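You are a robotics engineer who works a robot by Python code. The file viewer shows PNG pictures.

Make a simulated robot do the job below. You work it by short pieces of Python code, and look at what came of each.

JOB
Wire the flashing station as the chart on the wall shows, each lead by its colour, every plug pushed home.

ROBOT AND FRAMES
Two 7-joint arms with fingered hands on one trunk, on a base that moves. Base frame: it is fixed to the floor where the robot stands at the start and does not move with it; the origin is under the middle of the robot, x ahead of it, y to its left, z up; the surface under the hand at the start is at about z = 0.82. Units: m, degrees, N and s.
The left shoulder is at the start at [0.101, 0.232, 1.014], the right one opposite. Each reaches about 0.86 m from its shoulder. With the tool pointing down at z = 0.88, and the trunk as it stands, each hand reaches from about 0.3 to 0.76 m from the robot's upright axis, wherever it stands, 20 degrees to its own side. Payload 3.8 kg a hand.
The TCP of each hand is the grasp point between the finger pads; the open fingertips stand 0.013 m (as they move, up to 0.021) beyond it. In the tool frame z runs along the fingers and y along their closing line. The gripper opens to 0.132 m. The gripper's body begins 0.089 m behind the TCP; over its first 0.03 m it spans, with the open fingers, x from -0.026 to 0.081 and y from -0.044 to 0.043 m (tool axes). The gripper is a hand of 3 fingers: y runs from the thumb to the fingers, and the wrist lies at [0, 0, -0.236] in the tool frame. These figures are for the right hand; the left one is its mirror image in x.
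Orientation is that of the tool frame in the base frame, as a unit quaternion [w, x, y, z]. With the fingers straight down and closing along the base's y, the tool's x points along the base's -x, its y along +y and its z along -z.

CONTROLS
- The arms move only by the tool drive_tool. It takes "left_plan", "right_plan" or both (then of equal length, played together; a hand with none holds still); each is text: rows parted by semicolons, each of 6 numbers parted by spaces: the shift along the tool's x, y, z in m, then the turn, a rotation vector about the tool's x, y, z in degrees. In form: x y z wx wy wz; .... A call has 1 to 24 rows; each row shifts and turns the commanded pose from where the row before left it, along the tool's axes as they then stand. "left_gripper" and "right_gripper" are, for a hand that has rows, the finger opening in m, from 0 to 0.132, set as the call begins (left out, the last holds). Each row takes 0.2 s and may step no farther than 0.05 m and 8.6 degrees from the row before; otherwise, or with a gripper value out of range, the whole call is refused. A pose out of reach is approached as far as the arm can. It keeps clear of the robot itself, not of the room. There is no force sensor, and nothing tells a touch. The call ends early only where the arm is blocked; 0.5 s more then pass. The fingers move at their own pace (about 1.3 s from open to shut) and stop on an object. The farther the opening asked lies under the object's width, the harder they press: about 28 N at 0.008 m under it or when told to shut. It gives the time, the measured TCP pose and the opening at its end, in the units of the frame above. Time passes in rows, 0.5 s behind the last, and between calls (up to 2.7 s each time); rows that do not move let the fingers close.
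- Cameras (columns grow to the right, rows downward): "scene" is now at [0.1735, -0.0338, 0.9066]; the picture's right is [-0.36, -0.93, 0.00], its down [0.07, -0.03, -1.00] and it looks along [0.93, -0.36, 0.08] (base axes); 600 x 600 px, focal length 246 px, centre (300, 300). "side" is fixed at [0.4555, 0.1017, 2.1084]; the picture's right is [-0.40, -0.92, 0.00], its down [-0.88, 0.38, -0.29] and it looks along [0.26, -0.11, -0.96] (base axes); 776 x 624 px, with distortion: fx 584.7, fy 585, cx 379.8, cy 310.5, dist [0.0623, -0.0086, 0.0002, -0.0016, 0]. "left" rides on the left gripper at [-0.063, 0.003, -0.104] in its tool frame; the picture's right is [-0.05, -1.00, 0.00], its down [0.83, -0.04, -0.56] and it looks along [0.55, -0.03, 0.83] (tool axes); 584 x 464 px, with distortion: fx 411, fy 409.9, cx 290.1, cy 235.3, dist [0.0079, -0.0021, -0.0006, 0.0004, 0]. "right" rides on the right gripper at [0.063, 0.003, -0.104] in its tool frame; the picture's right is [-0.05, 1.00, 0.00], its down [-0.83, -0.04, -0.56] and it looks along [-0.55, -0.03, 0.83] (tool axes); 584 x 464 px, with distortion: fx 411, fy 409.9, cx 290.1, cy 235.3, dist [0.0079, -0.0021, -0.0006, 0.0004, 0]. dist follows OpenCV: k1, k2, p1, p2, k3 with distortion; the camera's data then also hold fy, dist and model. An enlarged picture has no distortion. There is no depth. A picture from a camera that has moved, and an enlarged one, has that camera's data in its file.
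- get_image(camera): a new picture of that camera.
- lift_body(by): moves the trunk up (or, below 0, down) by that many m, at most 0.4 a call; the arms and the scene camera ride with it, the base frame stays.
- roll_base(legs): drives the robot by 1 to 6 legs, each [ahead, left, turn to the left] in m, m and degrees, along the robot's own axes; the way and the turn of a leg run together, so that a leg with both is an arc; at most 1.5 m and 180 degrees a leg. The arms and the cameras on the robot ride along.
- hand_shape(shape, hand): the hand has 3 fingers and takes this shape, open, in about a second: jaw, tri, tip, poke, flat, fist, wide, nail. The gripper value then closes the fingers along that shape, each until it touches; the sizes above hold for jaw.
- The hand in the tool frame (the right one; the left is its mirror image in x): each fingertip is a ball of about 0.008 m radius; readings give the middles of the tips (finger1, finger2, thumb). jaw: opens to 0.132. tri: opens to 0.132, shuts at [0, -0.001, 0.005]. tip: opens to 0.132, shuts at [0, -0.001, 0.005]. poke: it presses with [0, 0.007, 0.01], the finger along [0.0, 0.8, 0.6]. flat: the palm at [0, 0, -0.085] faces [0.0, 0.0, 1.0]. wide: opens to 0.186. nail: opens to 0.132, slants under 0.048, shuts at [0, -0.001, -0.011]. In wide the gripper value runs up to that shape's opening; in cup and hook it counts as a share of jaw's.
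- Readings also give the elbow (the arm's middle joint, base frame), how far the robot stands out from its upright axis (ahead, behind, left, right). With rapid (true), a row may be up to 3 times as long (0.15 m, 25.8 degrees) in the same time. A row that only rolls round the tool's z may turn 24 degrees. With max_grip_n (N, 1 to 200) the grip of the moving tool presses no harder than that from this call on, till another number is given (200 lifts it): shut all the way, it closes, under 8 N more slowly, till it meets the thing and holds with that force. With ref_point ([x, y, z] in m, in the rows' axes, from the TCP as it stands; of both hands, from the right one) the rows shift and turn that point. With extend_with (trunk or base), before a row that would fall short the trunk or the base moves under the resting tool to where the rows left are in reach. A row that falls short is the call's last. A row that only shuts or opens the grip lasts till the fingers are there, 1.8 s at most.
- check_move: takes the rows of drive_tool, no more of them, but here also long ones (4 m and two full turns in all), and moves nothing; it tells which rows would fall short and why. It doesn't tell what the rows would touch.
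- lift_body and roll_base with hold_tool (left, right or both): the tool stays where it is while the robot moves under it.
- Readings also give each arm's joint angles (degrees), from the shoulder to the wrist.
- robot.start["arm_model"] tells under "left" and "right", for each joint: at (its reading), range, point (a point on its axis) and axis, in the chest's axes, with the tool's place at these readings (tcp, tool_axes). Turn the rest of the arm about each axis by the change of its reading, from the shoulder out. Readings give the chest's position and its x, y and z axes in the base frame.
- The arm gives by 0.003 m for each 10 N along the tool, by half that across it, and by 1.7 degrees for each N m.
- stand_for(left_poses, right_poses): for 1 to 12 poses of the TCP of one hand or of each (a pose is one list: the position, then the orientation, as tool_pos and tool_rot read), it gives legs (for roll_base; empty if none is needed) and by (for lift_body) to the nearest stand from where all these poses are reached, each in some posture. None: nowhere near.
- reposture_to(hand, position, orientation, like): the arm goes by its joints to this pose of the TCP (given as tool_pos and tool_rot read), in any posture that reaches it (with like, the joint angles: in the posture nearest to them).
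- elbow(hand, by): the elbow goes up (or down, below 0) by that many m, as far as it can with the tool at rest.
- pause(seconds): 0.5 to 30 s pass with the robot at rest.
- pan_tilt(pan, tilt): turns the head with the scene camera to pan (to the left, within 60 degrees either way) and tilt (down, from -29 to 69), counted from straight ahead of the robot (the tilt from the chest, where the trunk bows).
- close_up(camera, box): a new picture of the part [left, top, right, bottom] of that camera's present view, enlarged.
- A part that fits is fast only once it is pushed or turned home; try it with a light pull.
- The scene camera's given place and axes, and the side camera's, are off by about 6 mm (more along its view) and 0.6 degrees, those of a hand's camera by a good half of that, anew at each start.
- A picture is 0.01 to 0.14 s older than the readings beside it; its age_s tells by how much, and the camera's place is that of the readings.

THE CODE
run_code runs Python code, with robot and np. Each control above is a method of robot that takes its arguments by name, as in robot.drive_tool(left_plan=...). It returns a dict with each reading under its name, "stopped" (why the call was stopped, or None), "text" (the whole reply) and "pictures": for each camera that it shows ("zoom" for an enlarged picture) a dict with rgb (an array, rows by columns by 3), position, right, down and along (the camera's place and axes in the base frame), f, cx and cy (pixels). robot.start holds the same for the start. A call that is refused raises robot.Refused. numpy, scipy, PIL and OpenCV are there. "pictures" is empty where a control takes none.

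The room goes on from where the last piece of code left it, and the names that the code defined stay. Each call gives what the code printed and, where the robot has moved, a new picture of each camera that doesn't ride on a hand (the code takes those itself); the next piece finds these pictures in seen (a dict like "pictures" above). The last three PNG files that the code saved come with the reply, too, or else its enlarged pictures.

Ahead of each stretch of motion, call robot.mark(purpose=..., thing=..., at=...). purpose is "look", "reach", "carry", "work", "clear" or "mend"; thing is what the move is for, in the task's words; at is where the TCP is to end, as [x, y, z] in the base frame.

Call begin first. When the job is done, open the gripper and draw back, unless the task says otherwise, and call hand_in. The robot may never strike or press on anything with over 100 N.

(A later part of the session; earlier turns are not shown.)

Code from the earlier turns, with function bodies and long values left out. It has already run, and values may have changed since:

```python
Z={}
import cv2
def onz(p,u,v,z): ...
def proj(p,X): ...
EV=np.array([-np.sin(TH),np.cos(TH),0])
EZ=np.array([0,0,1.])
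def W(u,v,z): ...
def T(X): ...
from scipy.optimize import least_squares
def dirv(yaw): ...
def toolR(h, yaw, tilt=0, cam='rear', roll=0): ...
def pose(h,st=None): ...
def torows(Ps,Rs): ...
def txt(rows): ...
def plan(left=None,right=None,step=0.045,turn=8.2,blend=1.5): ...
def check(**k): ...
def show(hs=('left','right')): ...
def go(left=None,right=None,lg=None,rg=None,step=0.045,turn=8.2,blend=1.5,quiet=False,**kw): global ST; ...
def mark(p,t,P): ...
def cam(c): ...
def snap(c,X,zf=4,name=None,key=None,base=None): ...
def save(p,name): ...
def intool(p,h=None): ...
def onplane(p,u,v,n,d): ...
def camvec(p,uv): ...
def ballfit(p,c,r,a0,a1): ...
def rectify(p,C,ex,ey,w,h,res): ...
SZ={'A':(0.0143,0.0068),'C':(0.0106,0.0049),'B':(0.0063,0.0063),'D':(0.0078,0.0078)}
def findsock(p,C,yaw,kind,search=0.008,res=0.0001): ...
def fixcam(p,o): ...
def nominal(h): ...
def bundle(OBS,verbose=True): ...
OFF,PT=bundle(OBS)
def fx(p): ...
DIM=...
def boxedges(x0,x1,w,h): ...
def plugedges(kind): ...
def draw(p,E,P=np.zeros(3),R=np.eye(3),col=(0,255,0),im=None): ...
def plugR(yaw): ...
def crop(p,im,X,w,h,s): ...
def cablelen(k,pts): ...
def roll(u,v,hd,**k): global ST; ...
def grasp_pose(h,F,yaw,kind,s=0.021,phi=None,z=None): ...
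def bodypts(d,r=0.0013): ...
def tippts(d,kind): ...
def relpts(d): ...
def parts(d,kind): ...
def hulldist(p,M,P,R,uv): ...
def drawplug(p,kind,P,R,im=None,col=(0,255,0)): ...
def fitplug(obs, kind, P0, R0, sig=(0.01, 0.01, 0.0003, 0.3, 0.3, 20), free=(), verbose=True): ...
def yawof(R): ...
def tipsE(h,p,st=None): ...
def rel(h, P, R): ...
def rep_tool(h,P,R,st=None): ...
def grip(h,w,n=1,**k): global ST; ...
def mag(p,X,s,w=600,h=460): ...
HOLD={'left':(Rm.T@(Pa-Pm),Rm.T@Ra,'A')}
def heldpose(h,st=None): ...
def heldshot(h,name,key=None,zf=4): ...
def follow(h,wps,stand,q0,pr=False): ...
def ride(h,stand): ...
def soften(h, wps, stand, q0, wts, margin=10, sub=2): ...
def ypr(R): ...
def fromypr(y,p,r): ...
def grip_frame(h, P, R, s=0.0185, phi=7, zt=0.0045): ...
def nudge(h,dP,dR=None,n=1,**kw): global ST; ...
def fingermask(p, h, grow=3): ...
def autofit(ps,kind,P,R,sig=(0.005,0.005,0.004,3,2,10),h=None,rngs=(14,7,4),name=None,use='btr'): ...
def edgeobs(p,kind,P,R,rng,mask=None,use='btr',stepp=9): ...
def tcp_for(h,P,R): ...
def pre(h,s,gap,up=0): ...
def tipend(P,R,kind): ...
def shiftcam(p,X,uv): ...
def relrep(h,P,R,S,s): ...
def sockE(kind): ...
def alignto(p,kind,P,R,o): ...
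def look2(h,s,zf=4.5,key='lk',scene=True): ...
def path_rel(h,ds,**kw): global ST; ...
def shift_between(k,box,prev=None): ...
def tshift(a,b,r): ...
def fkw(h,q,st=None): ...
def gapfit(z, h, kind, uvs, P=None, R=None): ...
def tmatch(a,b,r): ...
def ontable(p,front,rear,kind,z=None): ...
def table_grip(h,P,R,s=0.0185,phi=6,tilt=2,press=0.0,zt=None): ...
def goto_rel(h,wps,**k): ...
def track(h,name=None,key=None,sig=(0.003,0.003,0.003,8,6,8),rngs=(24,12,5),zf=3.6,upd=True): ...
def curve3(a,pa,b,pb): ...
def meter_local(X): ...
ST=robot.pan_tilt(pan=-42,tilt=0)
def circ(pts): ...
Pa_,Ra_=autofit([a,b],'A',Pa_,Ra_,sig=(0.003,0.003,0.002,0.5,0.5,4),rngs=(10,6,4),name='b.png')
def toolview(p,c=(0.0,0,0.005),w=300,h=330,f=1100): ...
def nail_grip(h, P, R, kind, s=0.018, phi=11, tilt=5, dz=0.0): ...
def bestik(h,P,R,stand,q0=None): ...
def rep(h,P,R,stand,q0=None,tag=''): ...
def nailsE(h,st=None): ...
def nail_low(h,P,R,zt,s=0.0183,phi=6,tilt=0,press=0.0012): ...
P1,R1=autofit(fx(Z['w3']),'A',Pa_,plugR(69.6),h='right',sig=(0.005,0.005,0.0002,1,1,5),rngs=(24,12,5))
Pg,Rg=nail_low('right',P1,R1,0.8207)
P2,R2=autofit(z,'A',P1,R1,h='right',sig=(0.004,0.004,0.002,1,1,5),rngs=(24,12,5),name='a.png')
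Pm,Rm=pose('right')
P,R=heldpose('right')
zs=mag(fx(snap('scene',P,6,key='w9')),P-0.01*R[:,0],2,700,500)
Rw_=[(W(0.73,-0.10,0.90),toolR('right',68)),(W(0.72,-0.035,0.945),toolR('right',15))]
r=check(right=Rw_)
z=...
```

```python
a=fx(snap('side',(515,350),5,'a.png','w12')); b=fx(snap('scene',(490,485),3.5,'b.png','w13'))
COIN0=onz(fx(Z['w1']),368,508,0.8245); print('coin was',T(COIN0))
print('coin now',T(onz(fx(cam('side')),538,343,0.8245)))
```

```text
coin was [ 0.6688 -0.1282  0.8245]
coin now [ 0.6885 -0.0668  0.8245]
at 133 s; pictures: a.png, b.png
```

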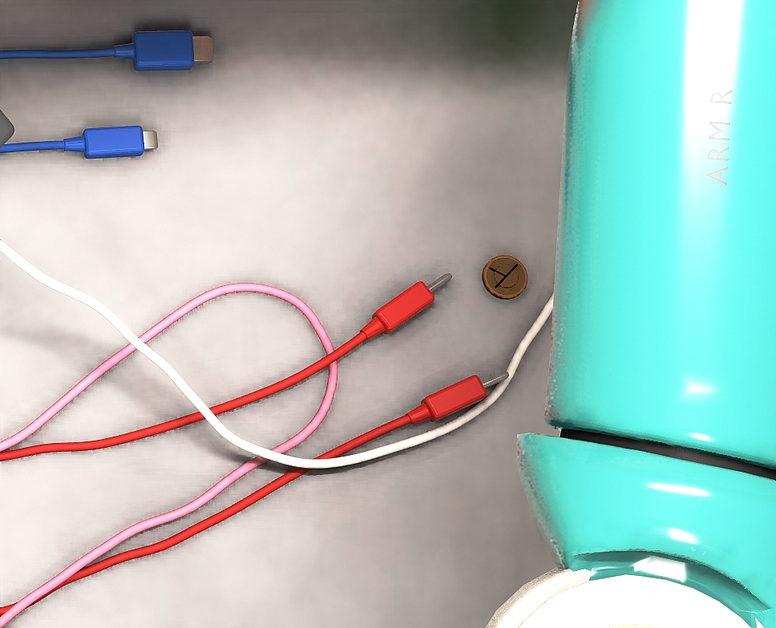

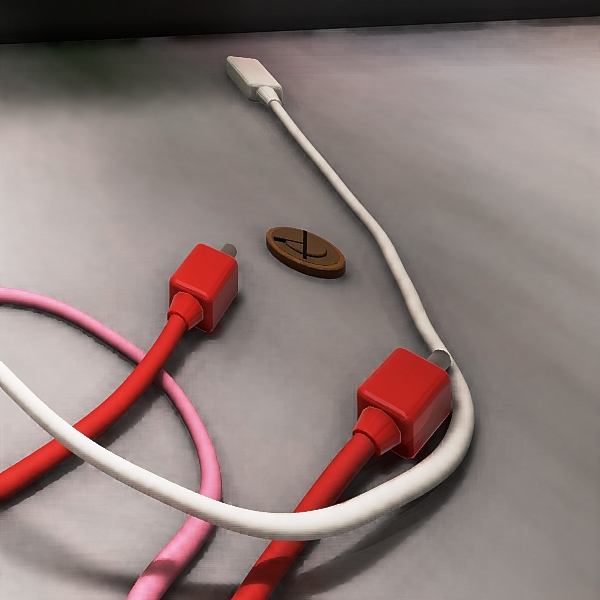

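```python
p,r,k=HOLD['right']; HOLD['right']=(np.array([-0.0188,-0.00245,-0.0088]),r,k); print(p)
Pp,Rp=pre('right','cright',0.008); print(T(Pp))
wA=[(W(0.755,0.13,1.08),toolR('right',35,15)),(W(0.765,0.07,1.24),toolR('right',30,38))]
wB=[(W(0.73,0.24,1.25),toolR('right',40,38)),(W(0.72,0.40,1.10),toolR('right',25,15)),(Pp+[0,0,0.10]-0.01*EV,Rp),(Pp+[0,0,0.065],Rp)]
r=check(right=wA+wB)
if 'every row is in reach' in r['text']:
    go(right=wA,step=0.035,blend=2); ST=robot.pan_tilt(pan=-25,tilt=0); track('right',None,'w14',zf=2.8,upd=False)
```

```text
[-0.0177 -0.0024 -0.011 ]
[0.7279 0.5013 0.8535]
N 23 every row is in reach
right fingertips at the last pose, as now bent (base frame): [[0.864, 0.165, 0.931], [0.887, 0.158, 0.931], [0.866, 0.136, 0.932]]
rows 12 clock 136.0
right [0.7665 0.0715 1.2429] err [1.5 1.5 2.9] mm 0.1 deg w 0.0106 q [133.3, 105.6, -45.6, 121.5, 107.7, -109.9, -32.8] elb [ 0.686 -0.225  1.235] tips [[0.012, 0.0124, -0.0121], [-0.0122, 0.0138, -0.0113], [-0.0001, -0.0156, -0.0127]]
auto dx [-0.59 -0.17  1.95] [-0.6 -0.7  0.1] sd [0.45 0.08 0.47] [1.  0.6 0.2] n 83 in 69
in hand: front face fwd/left/up mm [18.23 -2.51 10.77] yaw/pitch(down+)/roll [-9.6  0.6 -1.1]
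at 137 s; pictures: scene, side, 434_zoom.png
```

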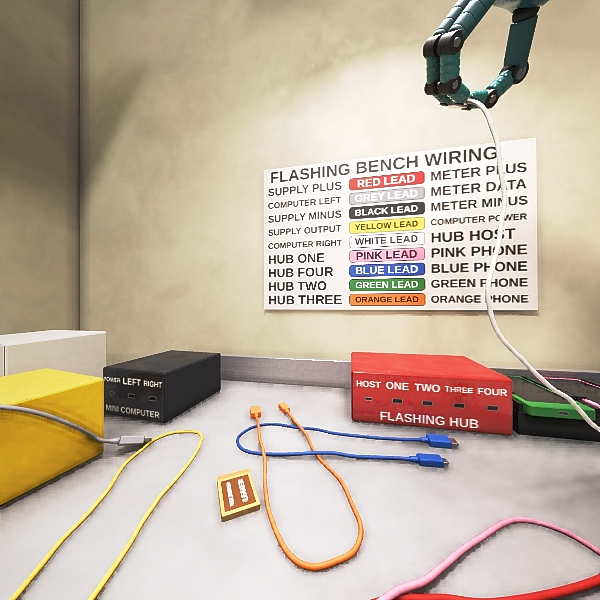

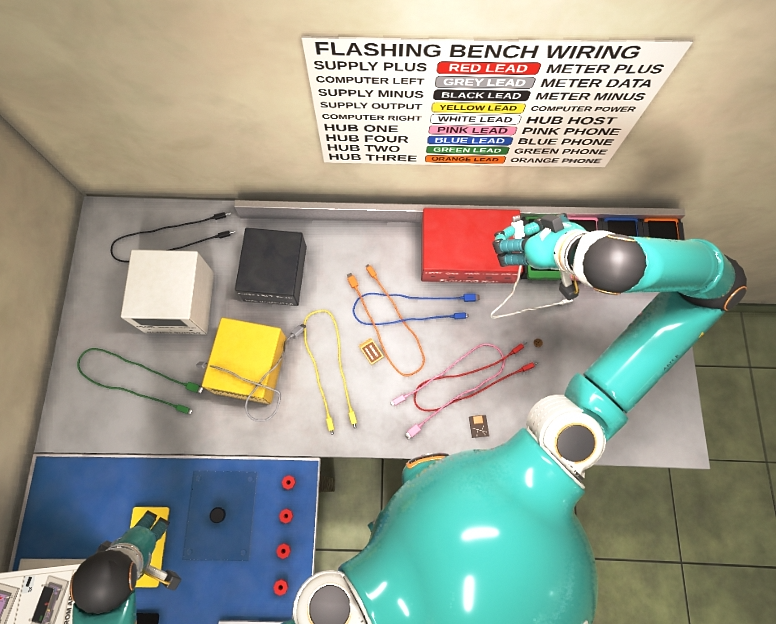

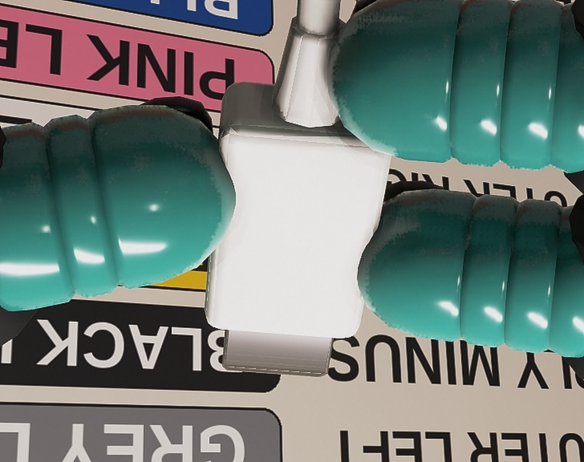

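```python
go(right=wB,step=0.035,blend=2)
z=track('right',None,'w15',zf=2.8,upd=False)
b=fx(cam('right')); save(b,'a.png'); zz=fx(snap('right',PT['cright'],4,'b.png','w16'))
zs=fx(snap('scene',PT['cright']+[0,0,0.025],5,'c.png','w17'))
```

```text
rows 20 clock 141.6
right [0.7305 0.5006 0.9175] err [ 2.6 -0.7 -1. ] mm 0.5 deg w 0.0105 q [118.5, 23.8, -78.6, 53.5, 95.3, -90.1, -4.3] elb [0.701 0.202 1.149] tips [[0.012, 0.0124, -0.0121], [-0.0122, 0.0138, -0.0113], [-0.0001, -0.0156, -0.0127]]
auto dx [-0.73  0.01  2.31] [ 0.1 -0.3  0.5] sd [0.44 0.07 0.46] [0.9 0.5 0.2] n 81 in 71
in hand: front face fwd/left/up mm [18.14 -2.31 11.13] yaw/pitch(down+)/roll [-9.2  0.9 -0.5]
at 142 s; pictures: scene, side, a.png, b.png, c.png
```

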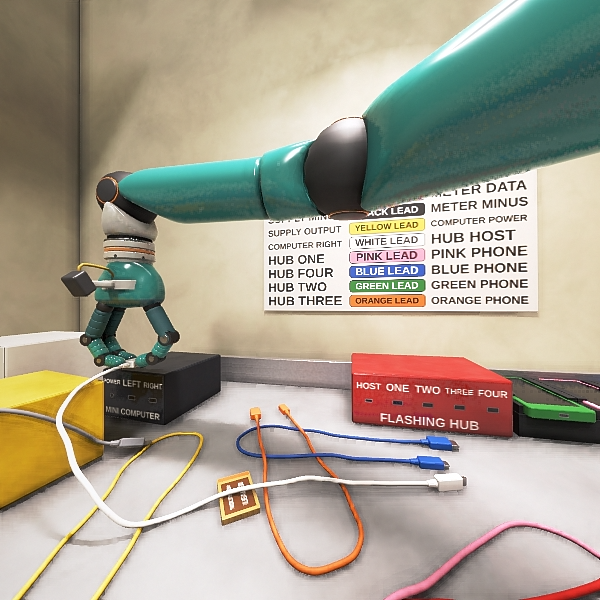

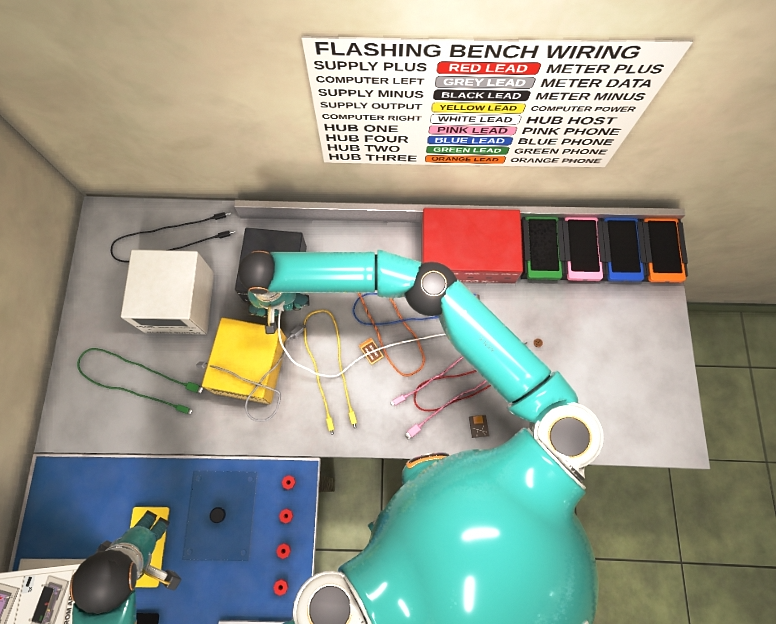

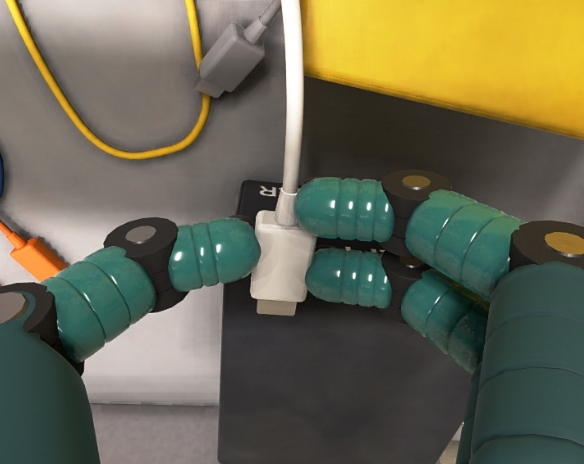

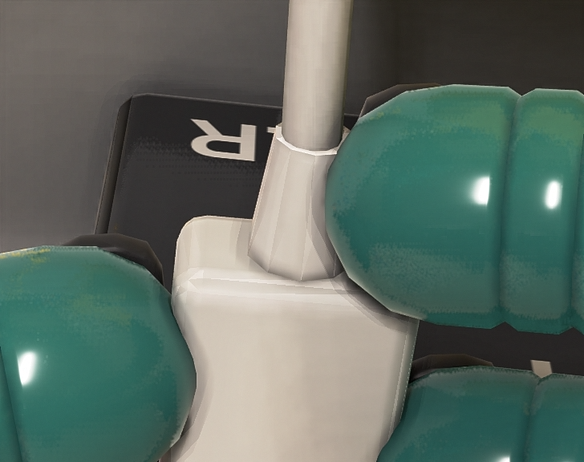

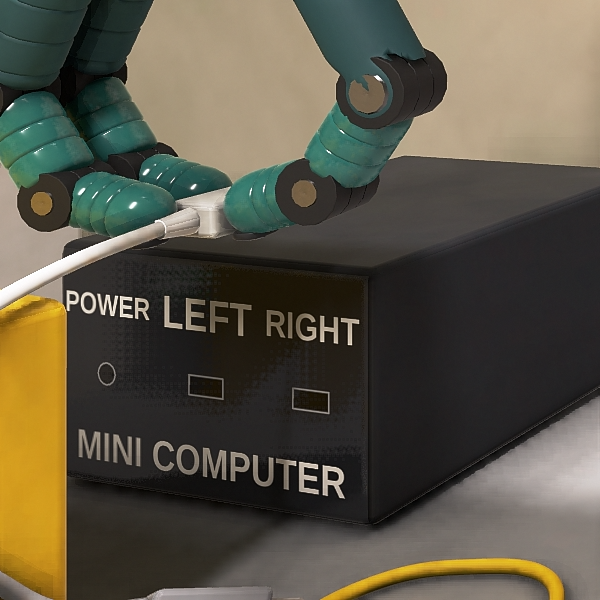

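```python
goto_rel('right',[(Pp+[0,0,0.02],Rp,0.025),(Pp,Rp,0.012)],blend=0.5)
def viewsock(h,s,key='lk',zf=3.6):
    k=HOLD[h][2]; P,R=heldpose(h); b=fx(cam(h)); z=fx(snap(h,proj(b,P+0.0*R[:,0]),zf,key=key))
    zs=fx(snap('scene',tipend(P,R,k)-0.004*R[:,0],6,key=key+'s'))
    return z,zs
z,zs=viewsock('right','cright')
P,R=heldpose('right'); Pf,Rf=autofit(z,'A',P,R,h='right',sig=(0.003,0.003,0.003,3,3,3),rngs=(30,12,5),name='a.png'); rep_tool('right',Pf,Rf)
uv,X,sc,im=findsock(z,PT['cright'],-4.2,'A'); print(uv,T(X),sc)
uv2,X2,sc2,im2=findsock(zs,PT['cright'],-4.2,'A'); print(uv2,T(X2),sc2)
save(np.hstack([im,im2]),'b.png')
m=mag(zs,tipend(P,R,'A')-0.006*R[:,0],3,760,520); save(drawplug(m,'A',P,R),'c.png')
```

```text
rows 4 clock 142.7
right [0.7258 0.5025 0.8576] err [0.6 0.5 3.1] mm 0.3 deg w 0.0105 q [112.8, 22.1, -79.3, 54.0, 92.0, -85.2, -3.1] elb [0.704 0.203 1.115] tips [[0.0118, 0.0108, -0.012], [-0.0122, 0.0138, -0.0113], [-0.0001, -0.0156, -0.0127]]
auto dx [-0.11  0.2   1.87] [ 0.3 -6.1  1.3] sd [0.64 0.08 0.65] [0.9 0.4 0.3] n 90 in 64
in hand: front face fwd/left/up mm [18.77 -2.22 10.67] yaw/pitch(down+)/roll [-8.4 -4.9 -0.3]
[294.3492 364.8887] [0.7648 0.5022 0.8636] 1.1322674751281738
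[364.7467 339.0935] [0.7645 0.4989 0.8572] 0.5614989995956421
at 143 s; pictures: scene, side, a.png, b.png, c.png
```

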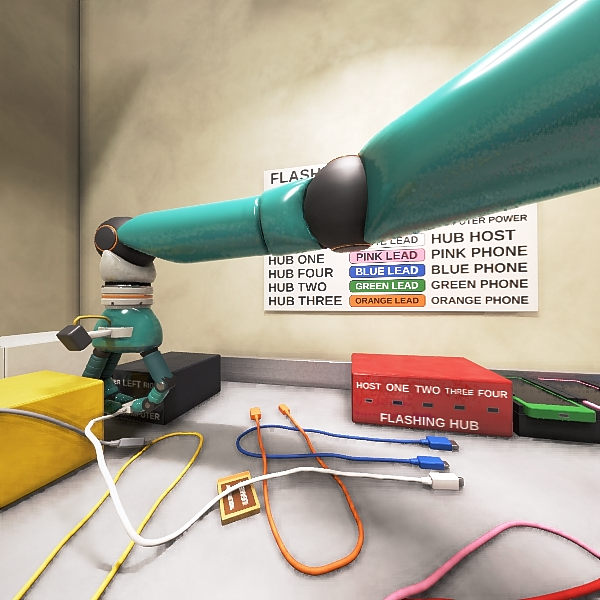

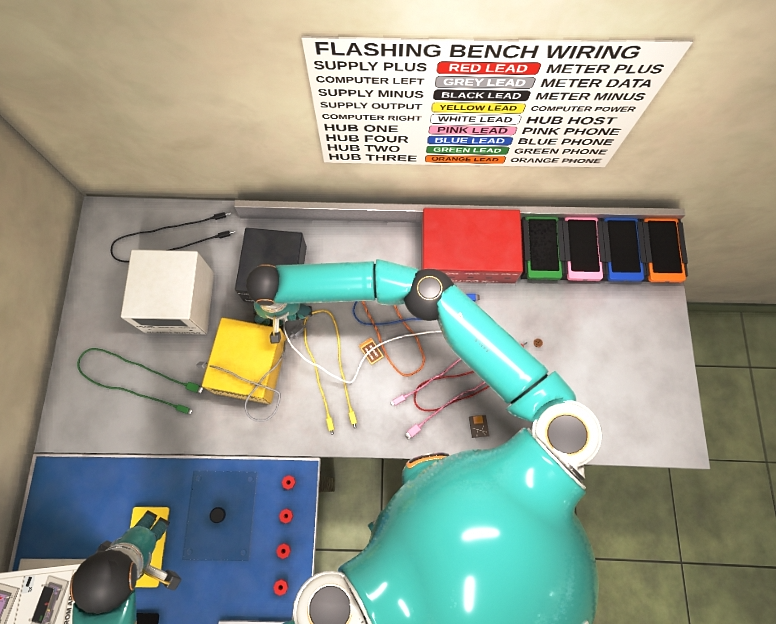

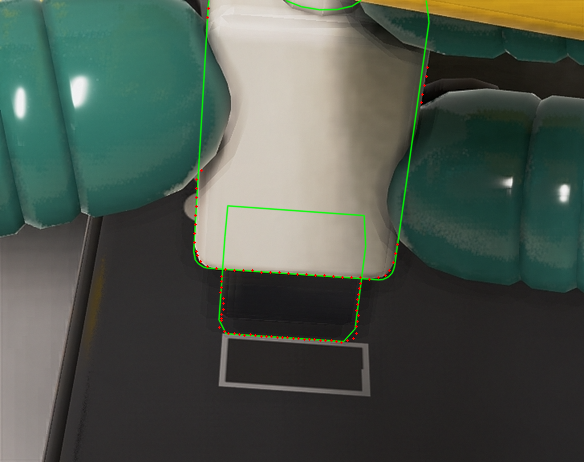

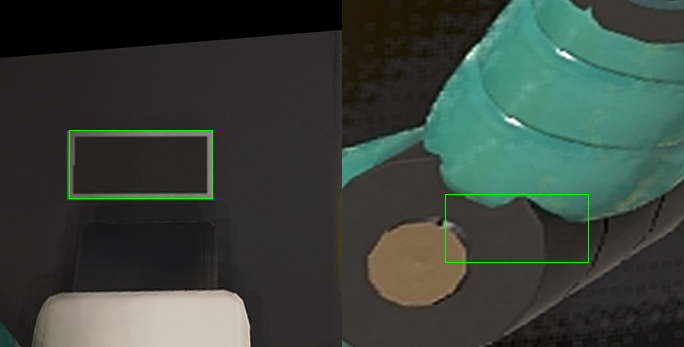

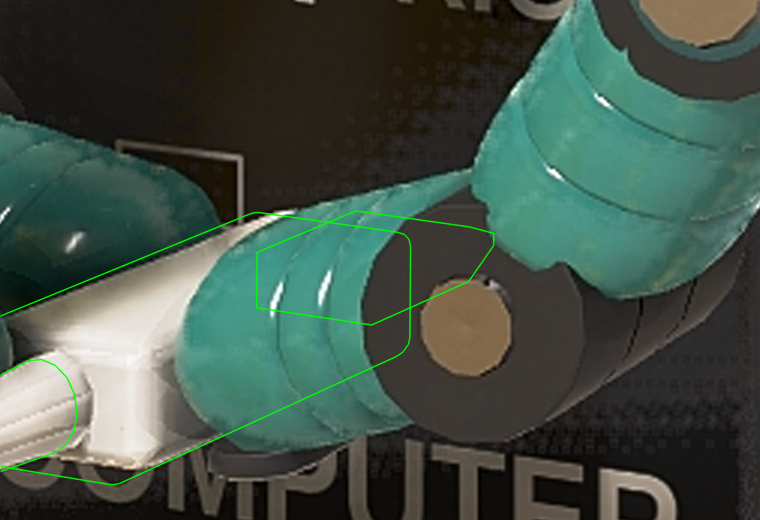

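```python
def toolview(p,c=(-0.008,0,-0.009),w=420,h=520,f=1400):
    p=fx(p); P,R=pose(p['cam'],p['st']); m=mag(p,P+R@np.array(c),f/p['f'],w,h); im=np.ascontiguousarray(m['rgb']).copy(); cv2.putText(im,'%.1f'%p['st']['clock'],(5,20),0,0.6,(255,0,0),2); return im
z2=fx(snap('right',(290,275),2.8,key='w18'))
i1=toolview(Z['w15']); i2=toolview(z2); g=(255*(i2/255.)**0.5).astype(np.uint8)
for im in (i1,g):
    for y in range(0,520,40): cv2.line(im,(0,y),(419,y),(0,255,0),1)
save(np.hstack([i1,g]),'a.png')
m=mag(zs,P-0.015*R[:,0],2.5,760,520); save(m,'b.png')
print(robot.get_image(camera='right')['text'][-900:])
```

```text
taken
at 143 s; pictures: a.png, b.png
```

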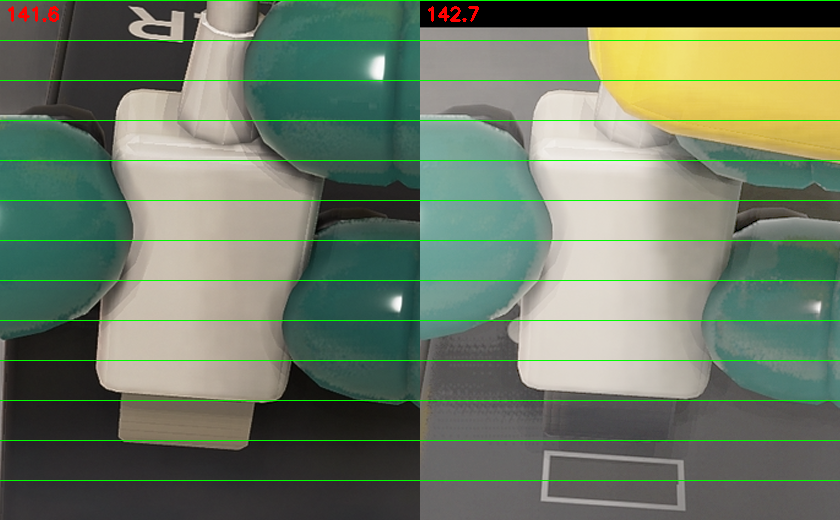

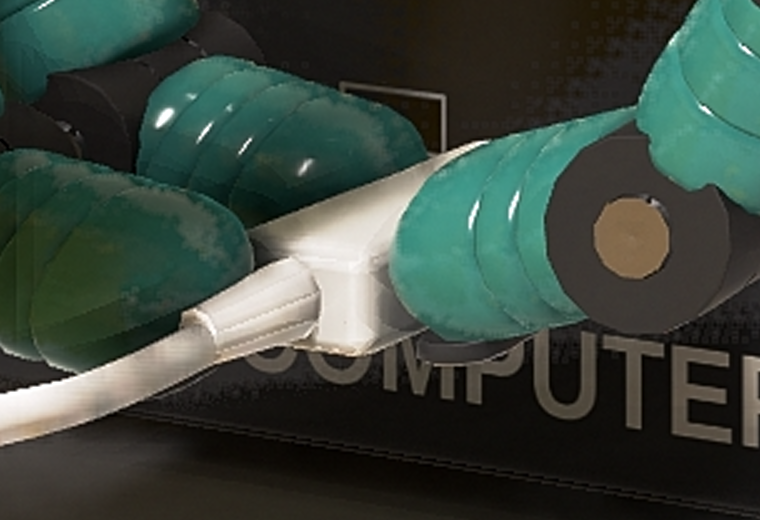

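```python
def viewalign(p,kind,P,R,h=None,use='br',rngs=(24,10,5),o=None):
    # shift the picture so that the plug model at (P,R) lies on the seen plug
    M=parts(DIM[kind],kind); x=np.zeros(2)
    def sh(x): q=dict(p); q['cx']=p['cx']+x[0]; q['cy']=p['cy']+x[1]; return q
    m=fingermask(p,h) if h else None
    for rng in rngs:
        oo=o or edgeobs(sh(x),kind,P,R,rng,m,use); c=max(1.0,rng/4)
        def res(x):
            r=np.concatenate([hulldist(sh(x),M[k],P,R,uv) for k,uv in oo.items()]); return np.r_[np.sign(r)*np.sqrt(np.log1p((r/c)**2))*c,x*0.01]
        x=least_squares(res,x).x
    r=np.concatenate([hulldist(sh(x),M[k],P,R,uv) for k,uv in oo.items()]); print('shift',x.round(1),'n',len(r),'in',int((abs(r)<1.5).sum()))
    return sh(x)
P,R=heldpose('right')
Pf,Rf=autofit(z,'A',P,R,h='right',sig=(0.003,0.003,0.0002,0.5,0.3,3),rngs=(24,12,5),use='b',name='a.png'); pp,rr=rep_tool('right',Pf,Rf)
ms=alignto(m,'A',Pf,Rf,{'b':[(320,347),(355,354),(390,343),(410,335),(270,222),(350,187),(430,157)],'r':[(230,293),(270,270),(240,348),(280,342)]})
w_,h_=SZ['A']; print(SZ); Rs=plugR(-4.2)
def resS(x):
    S=PT['cright']+x; L=S+0.042*Rs[:,1]
    return np.r_[(proj(z,S)-uv)/1.0,(proj(ms,L+w_/2*Rs[:,1]+h_/2*EZ)-[340,82])/2,(proj(ms,L-w_/2*Rs[:,1]+h_/2*EZ)-[446,95])/2]
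f=least_squares(resS,np.zeros(3),x_scale=1e-3); S=PT['cright']+f.x; print(T(S),f.fun.round(1)); d=relrep('right',Pf,Rf,S,'cright')
save(draw(ms,sockE(S+0.042*Rs[:,1],-4.2,'A'),im=drawplug(ms,'A',Pf,Rf)),'b.png'); save(draw(z,sockE(S,-4.2,'A')),'c.png')
```

```text
auto dx [1.05 0.17 0.05] [-0.1  0.   0.5] sd [0.2  0.12 0.2 ] [0.5 0.3 0.5] n 42 in 32
in hand: front face fwd/left/up mm [19.86 -2.45  8.82] yaw/pitch(down+)/roll [-9.2  1.3 -0.7]
shift [21.6 -8.6] [-0.   1.5 -4.1 -3.  -3.8 -2.  -4.8 -3.4 -1.8 -8.7 -1.2]
{'A': (0.0143, 0.0068), 'C': (0.0106, 0.0049), 'B': (0.0063, 0.0063), 'D': (0.0078, 0.0078)}
[0.7661 0.5024 0.8617] [ 2.  -5.3  3.4 -4.3  2.2 -4.2]
socket from tip: ahead/left/up mm [10.34  2.19 -4.99] plug yaw/pitch/roll [0.2 0.4 0.1]
Traceback (most recent call last):
  File "code107", line 21, in <module>
    save(draw(ms,sockE(S+0.042*Rs[:,1],-4.2,'A'),im=drawplug(ms,'A',Pf,Rf)),'b.png'); save(draw(z,sockE(S,-4.2,'A')),'c.png')
                 ~~~~~^^^^^^^^^^^^^^^^^^^^^^^^^^
TypeError: sockE() takes 1 positional argument but 3 were given
at 143 s; pictures: a.png
```

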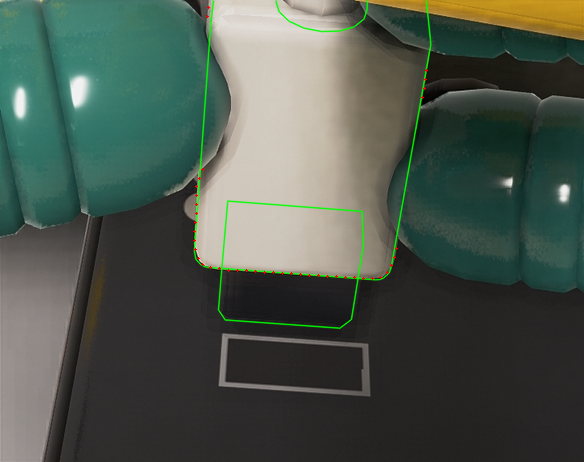

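```python
def rimE(S,yaw,kind):
    w,h=SZ[kind]; l=plugR(yaw)[:,1]
    if kind in 'AC': c=[S+a*w/2*l+b*h/2*EZ for a,b in((1,1),(-1,1),(-1,-1),(1,-1),(1,1))]
    else: c=[S+w/2*(np.cos(t)*l+np.sin(t)*EZ) for t in np.linspace(0,2*np.pi,21)]
    return list(zip(c[:-1],c[1:]))
def boxE(P,R,kind):
    d=DIM[kind]; c={(i,j,k):P+R@[-d['L']*i,d['W']/2*j,d['H']/2*k] for i in(0,1) for j in(-1,1) for k in(-1,1)}
    return [(c[a],c[b]) for a in c for b in c if a<b and sum(x!=y for x,y in zip(a,b))==1]
save(draw(ms,rimE(S+0.042*Rs[:,1],-4.2,'A')+boxE(Pf,Rf,'A'),im=drawplug(ms,'A',Pf,Rf)),'b.png'); save(draw(z,rimE(S,-4.2,'A')),'c.png')
```

```text
at 143 s; pictures: b.png, c.png
```

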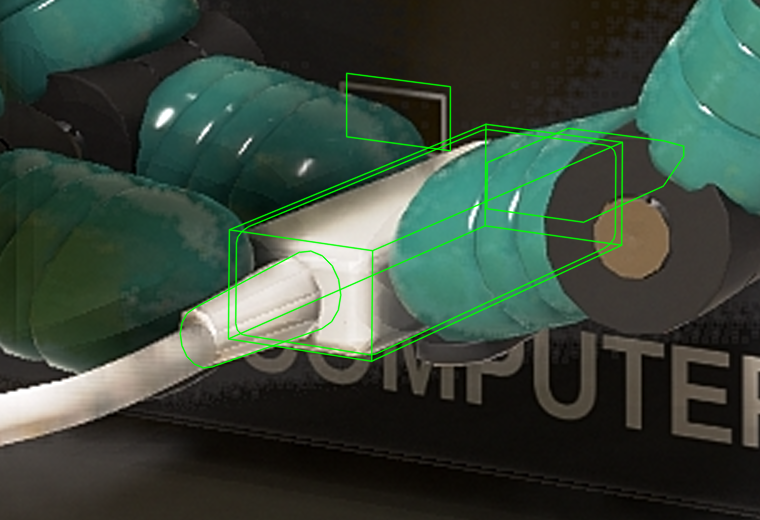

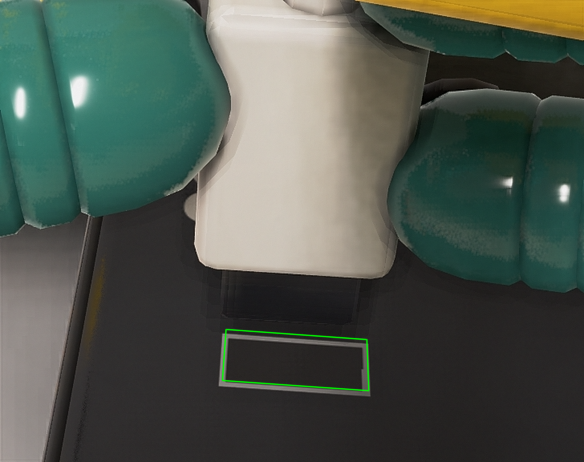

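```python
HOLD['right']=(pp,rr,'A')
mark('work','white lead, large plug into COMPUTER RIGHT',tcp_for('right',S,Rs)[0])
D=Rs@np.array([0.009,0.0022,-0.005]); path_rel('right',[D*[0.4,0.4,0]+0.6*0.0022*Rs[:,1]+[0,0,-0.005],0.6*0.009*Rs[:,0]]); show(('right',))
z,zs=viewsock('right','cright',zf=5)
P,R=heldpose('right'); za=viewalign(z,'A',P,R,'right','b')
g=dict(za); g['rgb']=(255*(za['rgb']/255.)**0.55).astype(np.uint8); save(g,'a.png')
save(draw(g,rimE(tipend(P,R,'A')+0.001*R[:,0],-4.2,'A'),im=drawplug(g,'A',P,R)),'b.png')
m=mag(zs,P-0.012*R[:,0],2.5,760,520); save(m,'c.png')
```

```text
right [0.7339 0.5025 0.8508] err [-0.4 -1.   1.3] mm 0.4 deg w 0.0105 q [112.4, 21.3, -79.3, 51.1, 91.7, -84.9, -5.3] elb [0.701 0.202 1.108] tips [[0.0118, 0.0108, -0.012], [-0.0122, 0.0138, -0.0113], [-0.0001, -0.0156, -0.0127]]
shift [-0.4  0.8] n 56 in 36
at 143 s; pictures: scene, side, a.png, b.png, c.png
```

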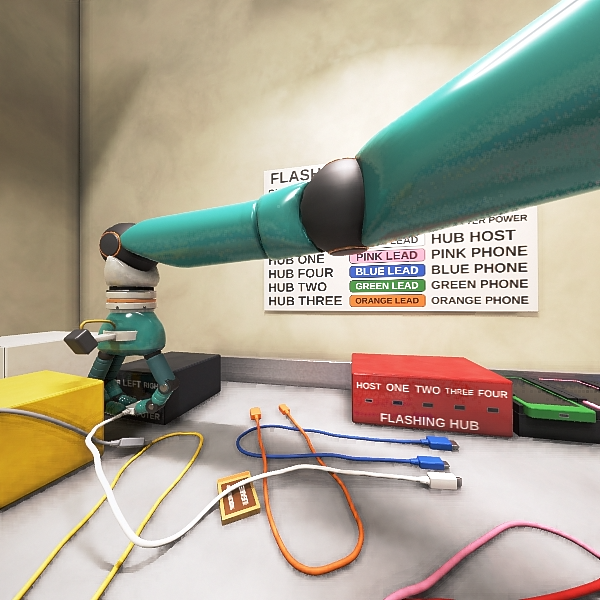

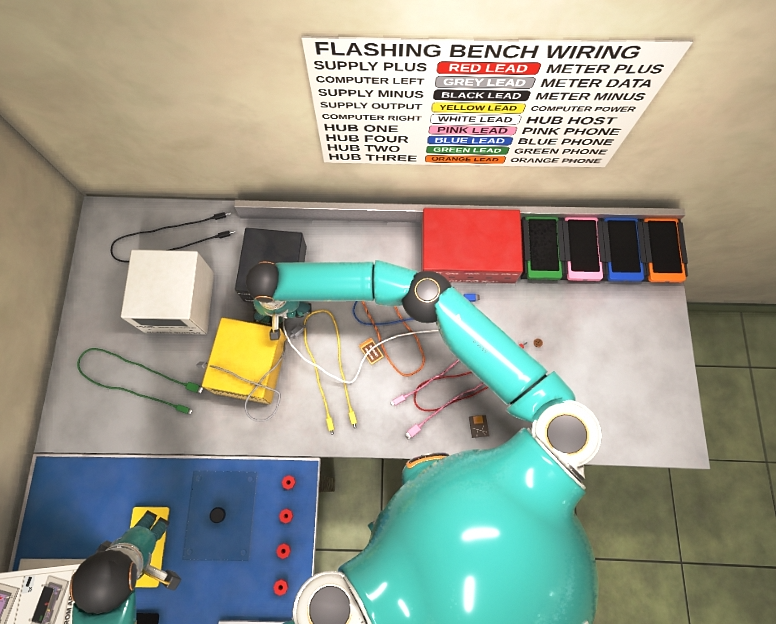

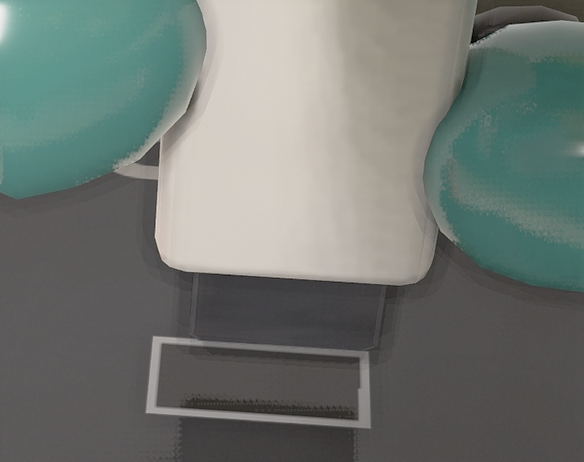

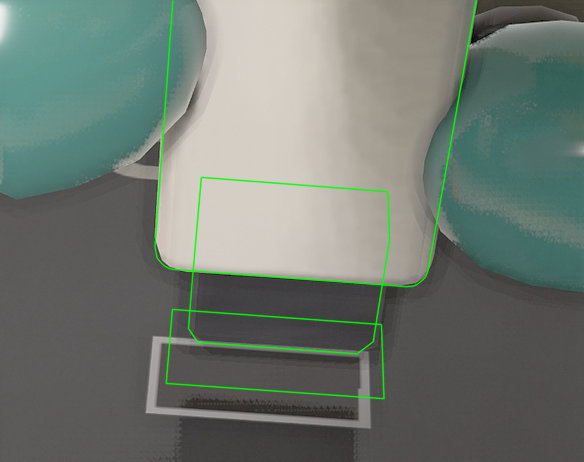

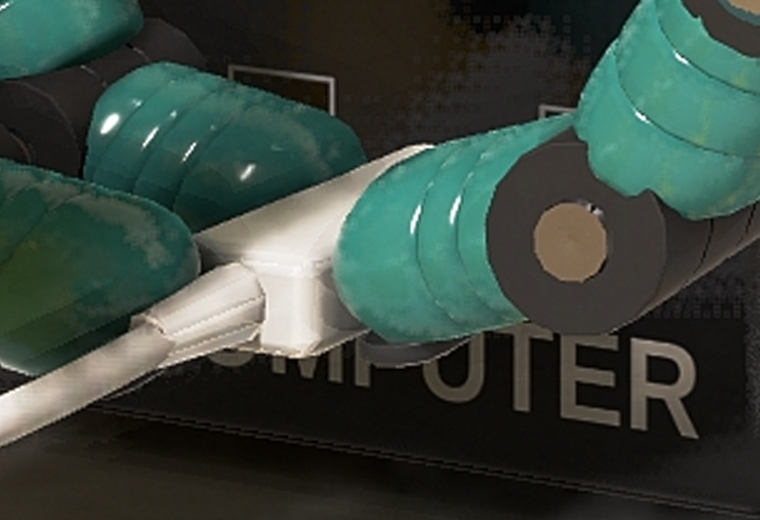

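```python
ms=alignto(m,'A',P,R,{'b':[(265,352),(300,358),(335,347),(355,339),(215,224),(295,190),(375,158)],'r':[(175,295),(215,273),(185,355),(225,347)]})
def cornersS(S,yaw,kind):
    w,h=SZ[kind]; l=plugR(yaw)[:,1]; return np.array([S+a*w/2*l+b*h/2*EZ for a,b in((1,1),(-1,1),(-1,-1),(1,-1))])  # TL,TR,BR,BL as seen from the front
def resS(x):
    S=PT['cright']+x; c=cornersS(S,-4.2,'A'); cl=cornersS(S+0.042*Rs[:,1],-4.2,'A')
    return np.r_[(proj(za,c)-[(371,429),(146,412),(153,337),(369,352)]).ravel()/2,(proj(ms,cl[:2])-[(228,66),(335,79)]).ravel()/3,(proj(ms,c[0])-[540,105])/3]
f=least_squares(resS,np.zeros(3),x_scale=1e-3); S=PT['cright']+f.x; print(T(S),f.fun.round(1)); d=relrep('right',P,R,S,'cright')
f2=least_squares(lambda x:resS(x)[:8],np.zeros(3),x_scale=1e-3); relrep('right',P,R,PT['cright']+f2.x,'cright'); print(f2.fun.round(1))
save(draw(ms,rimE(S+0.042*Rs[:,1],-4.2,'A')+rimE(S,-4.2,'A')+boxE(P,R,'A'),im=drawplug(ms,'A',P,R)),'b.png')
```

```text
shift [ -3.9 -20.9] [ 0.1  0.5 -1.8 -0.3 -1.3 -1.7 -4.  -0.2 -0.3 -6.1  0.1]
[0.7667 0.4999 0.8604] [-1.7 -2.1  2.4 -1.   2.3 -0.9 -1.6 -1.   2.1 -3.4  1.  -3.3  1.8 -3. ]
socket from tip: ahead/left/up mm [ 3.04 -0.85  0.48] plug yaw/pitch/roll [0.2 0.4 0.2]
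socket from tip: ahead/left/up mm [-0.27 -1.1   3.87] plug yaw/pitch/roll [0.2 0.4 0.2]
[-0.1 -0.   0.1  0.8  0.2 -0.5 -0.1 -0.3]
at 143 s; pictures: b.png
```

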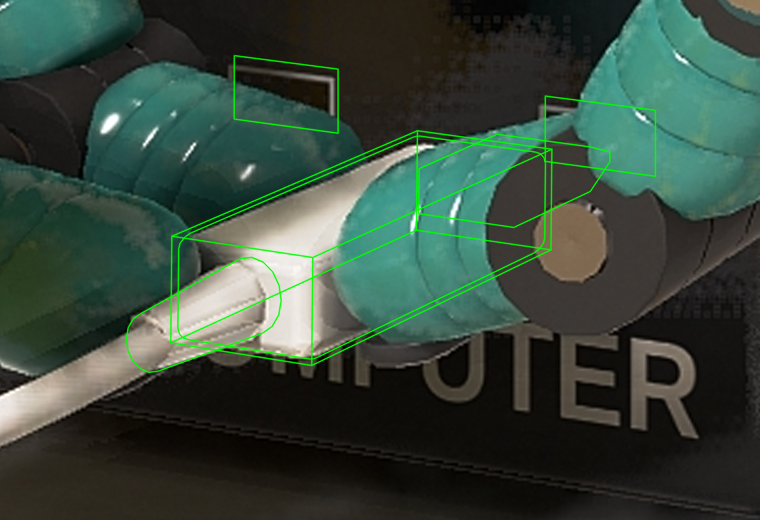

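```python
Z['cr1']=z; Z['cr1s']=zs
f_,l_=Rs[:,0],Rs[:,1]
path_rel('right',[0.001*f_-0.0011*l_+0.0009*EZ,0.0025*f_,0.0025*f_,0.003*f_]); show(('right',))
z,zs=viewsock('right','cright',zf=4)
def gam(p,g=0.55): q=dict(p); q['rgb']=(255*(p['rgb']/255.)**g).astype(np.uint8); return q
save(gam(z),'a.png'); P,R=heldpose('right'); m=mag(zs,P-0.012*R[:,0],2.5,760,520); save(m,'b.png')
```

```text
right [0.7405 0.5035 0.8524] err [-2.8  1.8  2. ] mm 0.4 deg w 0.0103 q [112.3, 21.0, -79.1, 49.4, 91.7, -85.0, -6.9] elb [0.699 0.207 1.108] tips [[0.0118, 0.0108, -0.012], [-0.0122, 0.0138, -0.0113], [-0.0008, -0.0149, -0.0118]]
at 145 s; pictures: scene, side, a.png, b.png
```

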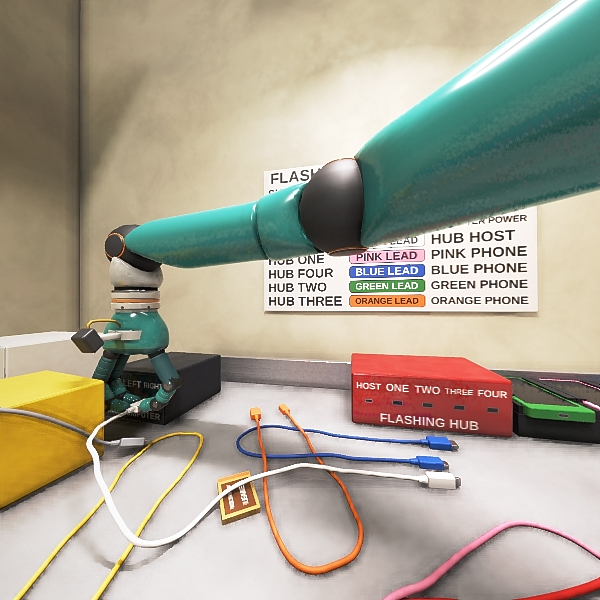

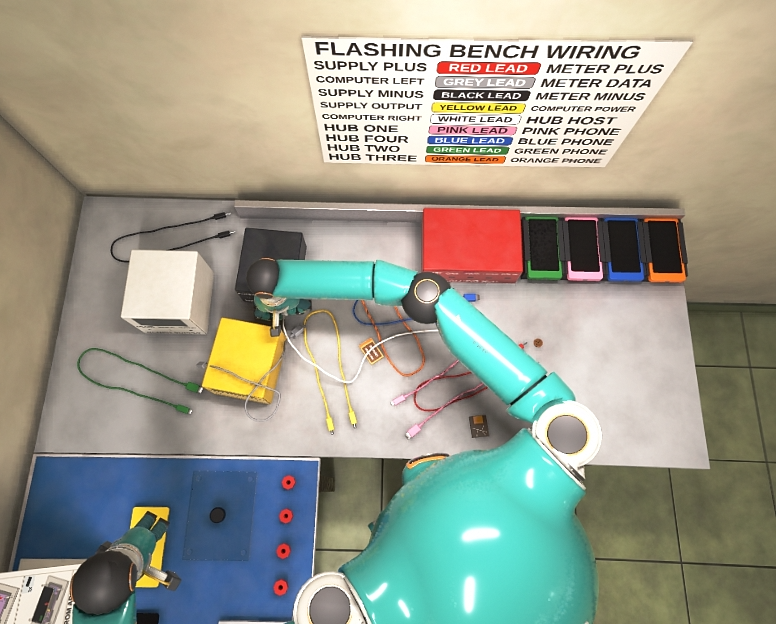

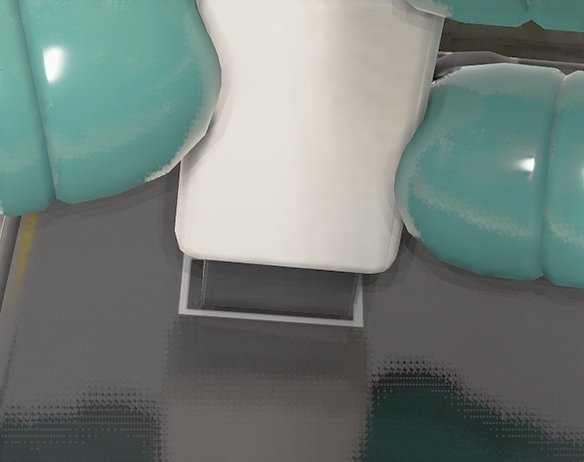

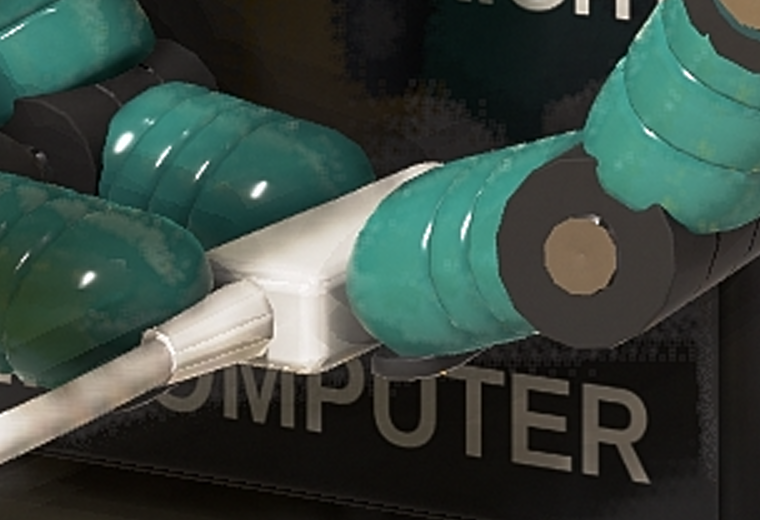

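```python
za=viewalign(z,'A',*heldpose('right'),'right','b'); g=gapfit(za,'right','A',[(181,313),(362,326)])
n=4; path_rel('right',[(g+0.0045)/n*f_]*n); show(('right',))
z,zs=viewsock('right','cright',zf=4); save(gam(z),'a.png'); P,R=heldpose('right'); m=mag(zs,P-0.012*R[:,0],2.5,760,520); save(m,'b.png')
```

```text
shift [-7.4 -2.1] n 41 in 30
gap mm 6.75 [-0.  0.]
right [0.7484 0.5034 0.8514] err [-6.1  2.5  1. ] mm 0.4 deg w 0.0102 q [112.2, 20.6, -78.8, 47.1, 91.8, -85.2, -9.0] elb [0.698 0.204 1.105] tips [[0.0117, 0.0124, -0.0121], [-0.0122, 0.0138, -0.0113], [-0.0008, -0.0149, -0.0118]]
at 146 s; pictures: scene, side, a.png, b.png
```

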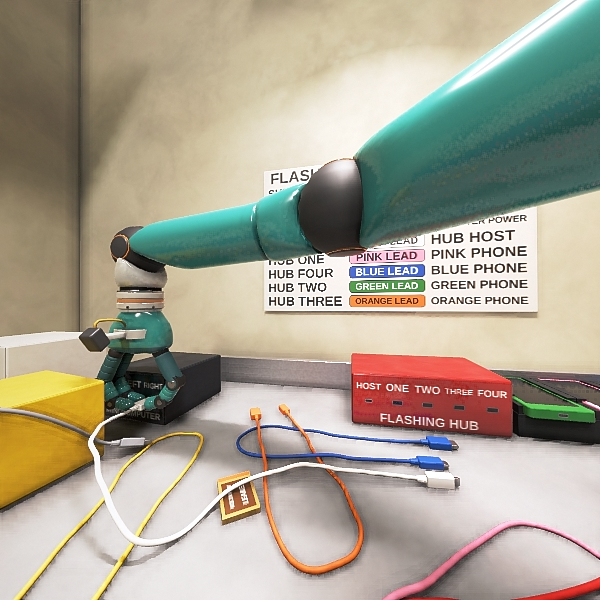

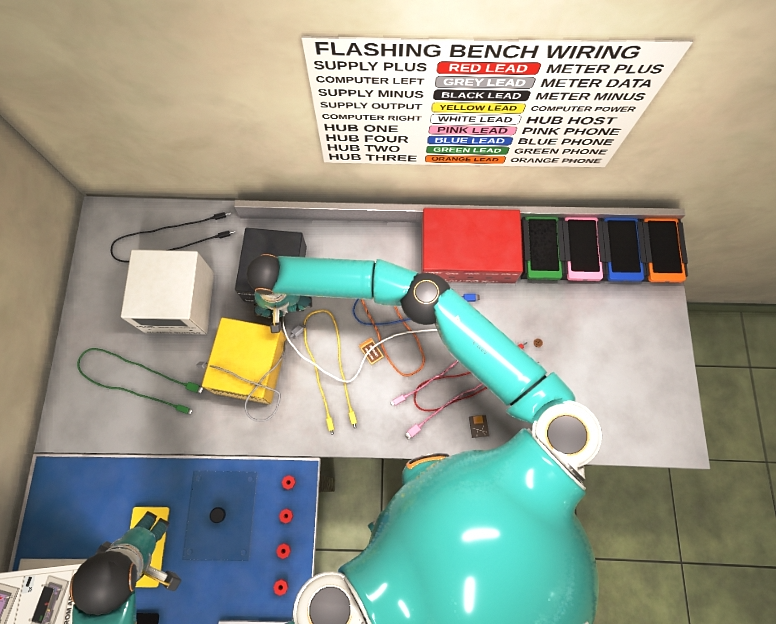

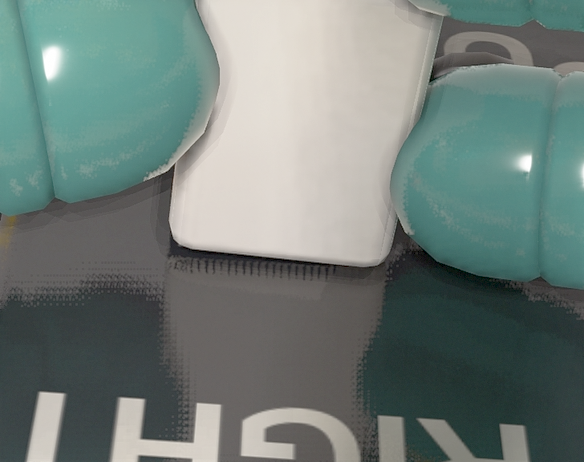

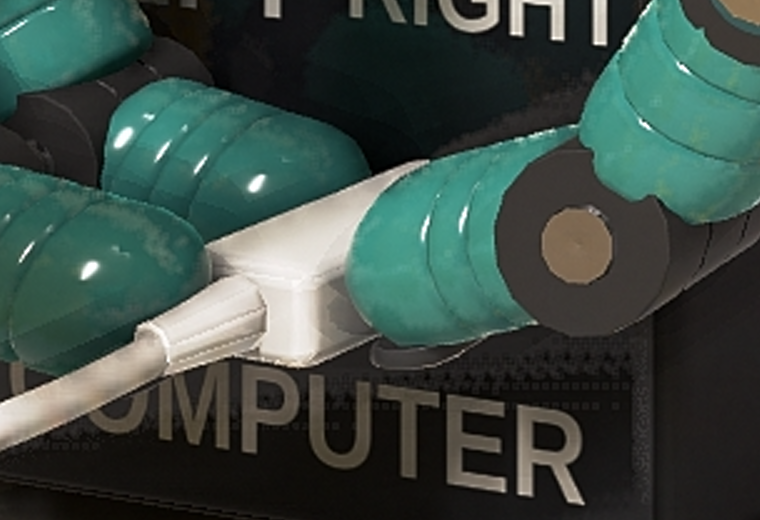

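```python
z0=z; path_rel('right',[0.0025*f_]); show(('right',)); z1,zs1=viewsock('right','cright',zf=4)
path_rel('right',[-0.0055*f_,-0.0055*f_]); show(('right',)); z2,zs2=viewsock('right','cright',zf=4)
ims=[np.ascontiguousarray(gam(p)['rgb'][150:464,100:480]) for p in (z0,z1,z2)]
for im in ims:
    for y in range(0,314,30): cv2.line(im,(0,y),(20,y),(0,255,0),1)
save(np.hstack(ims),'a.png')
P,R=heldpose('right'); save(mag(zs2,P-0.012*R[:,0],2.5,760,520),'b.png')
```

```text
right [0.7518 0.5026 0.8512] err [-5.1  1.9  0.8] mm 0.4 deg w 0.0102 q [112.2, 20.5, -78.8, 46.4, 91.7, -85.1, -9.7] elb [0.698 0.204 1.105] tips [[0.0117, 0.0124, -0.0121], [-0.0122, 0.0138, -0.0113], [-0.0008, -0.0149, -0.0118]]
right [0.7491 0.5046 0.8523] err [3.2 3.  1.9] mm 0.6 deg w 0.0103 q [112.2, 20.9, -78.7, 48.0, 91.2, -85.2, -8.0] elb [0.698 0.206 1.109] tips [[0.0112, 0.0114, -0.0115], [-0.0122, 0.0138, -0.0113], [-0.0008, -0.0149, -0.0118]]
at 147 s; pictures: scene, side, a.png, b.png
```

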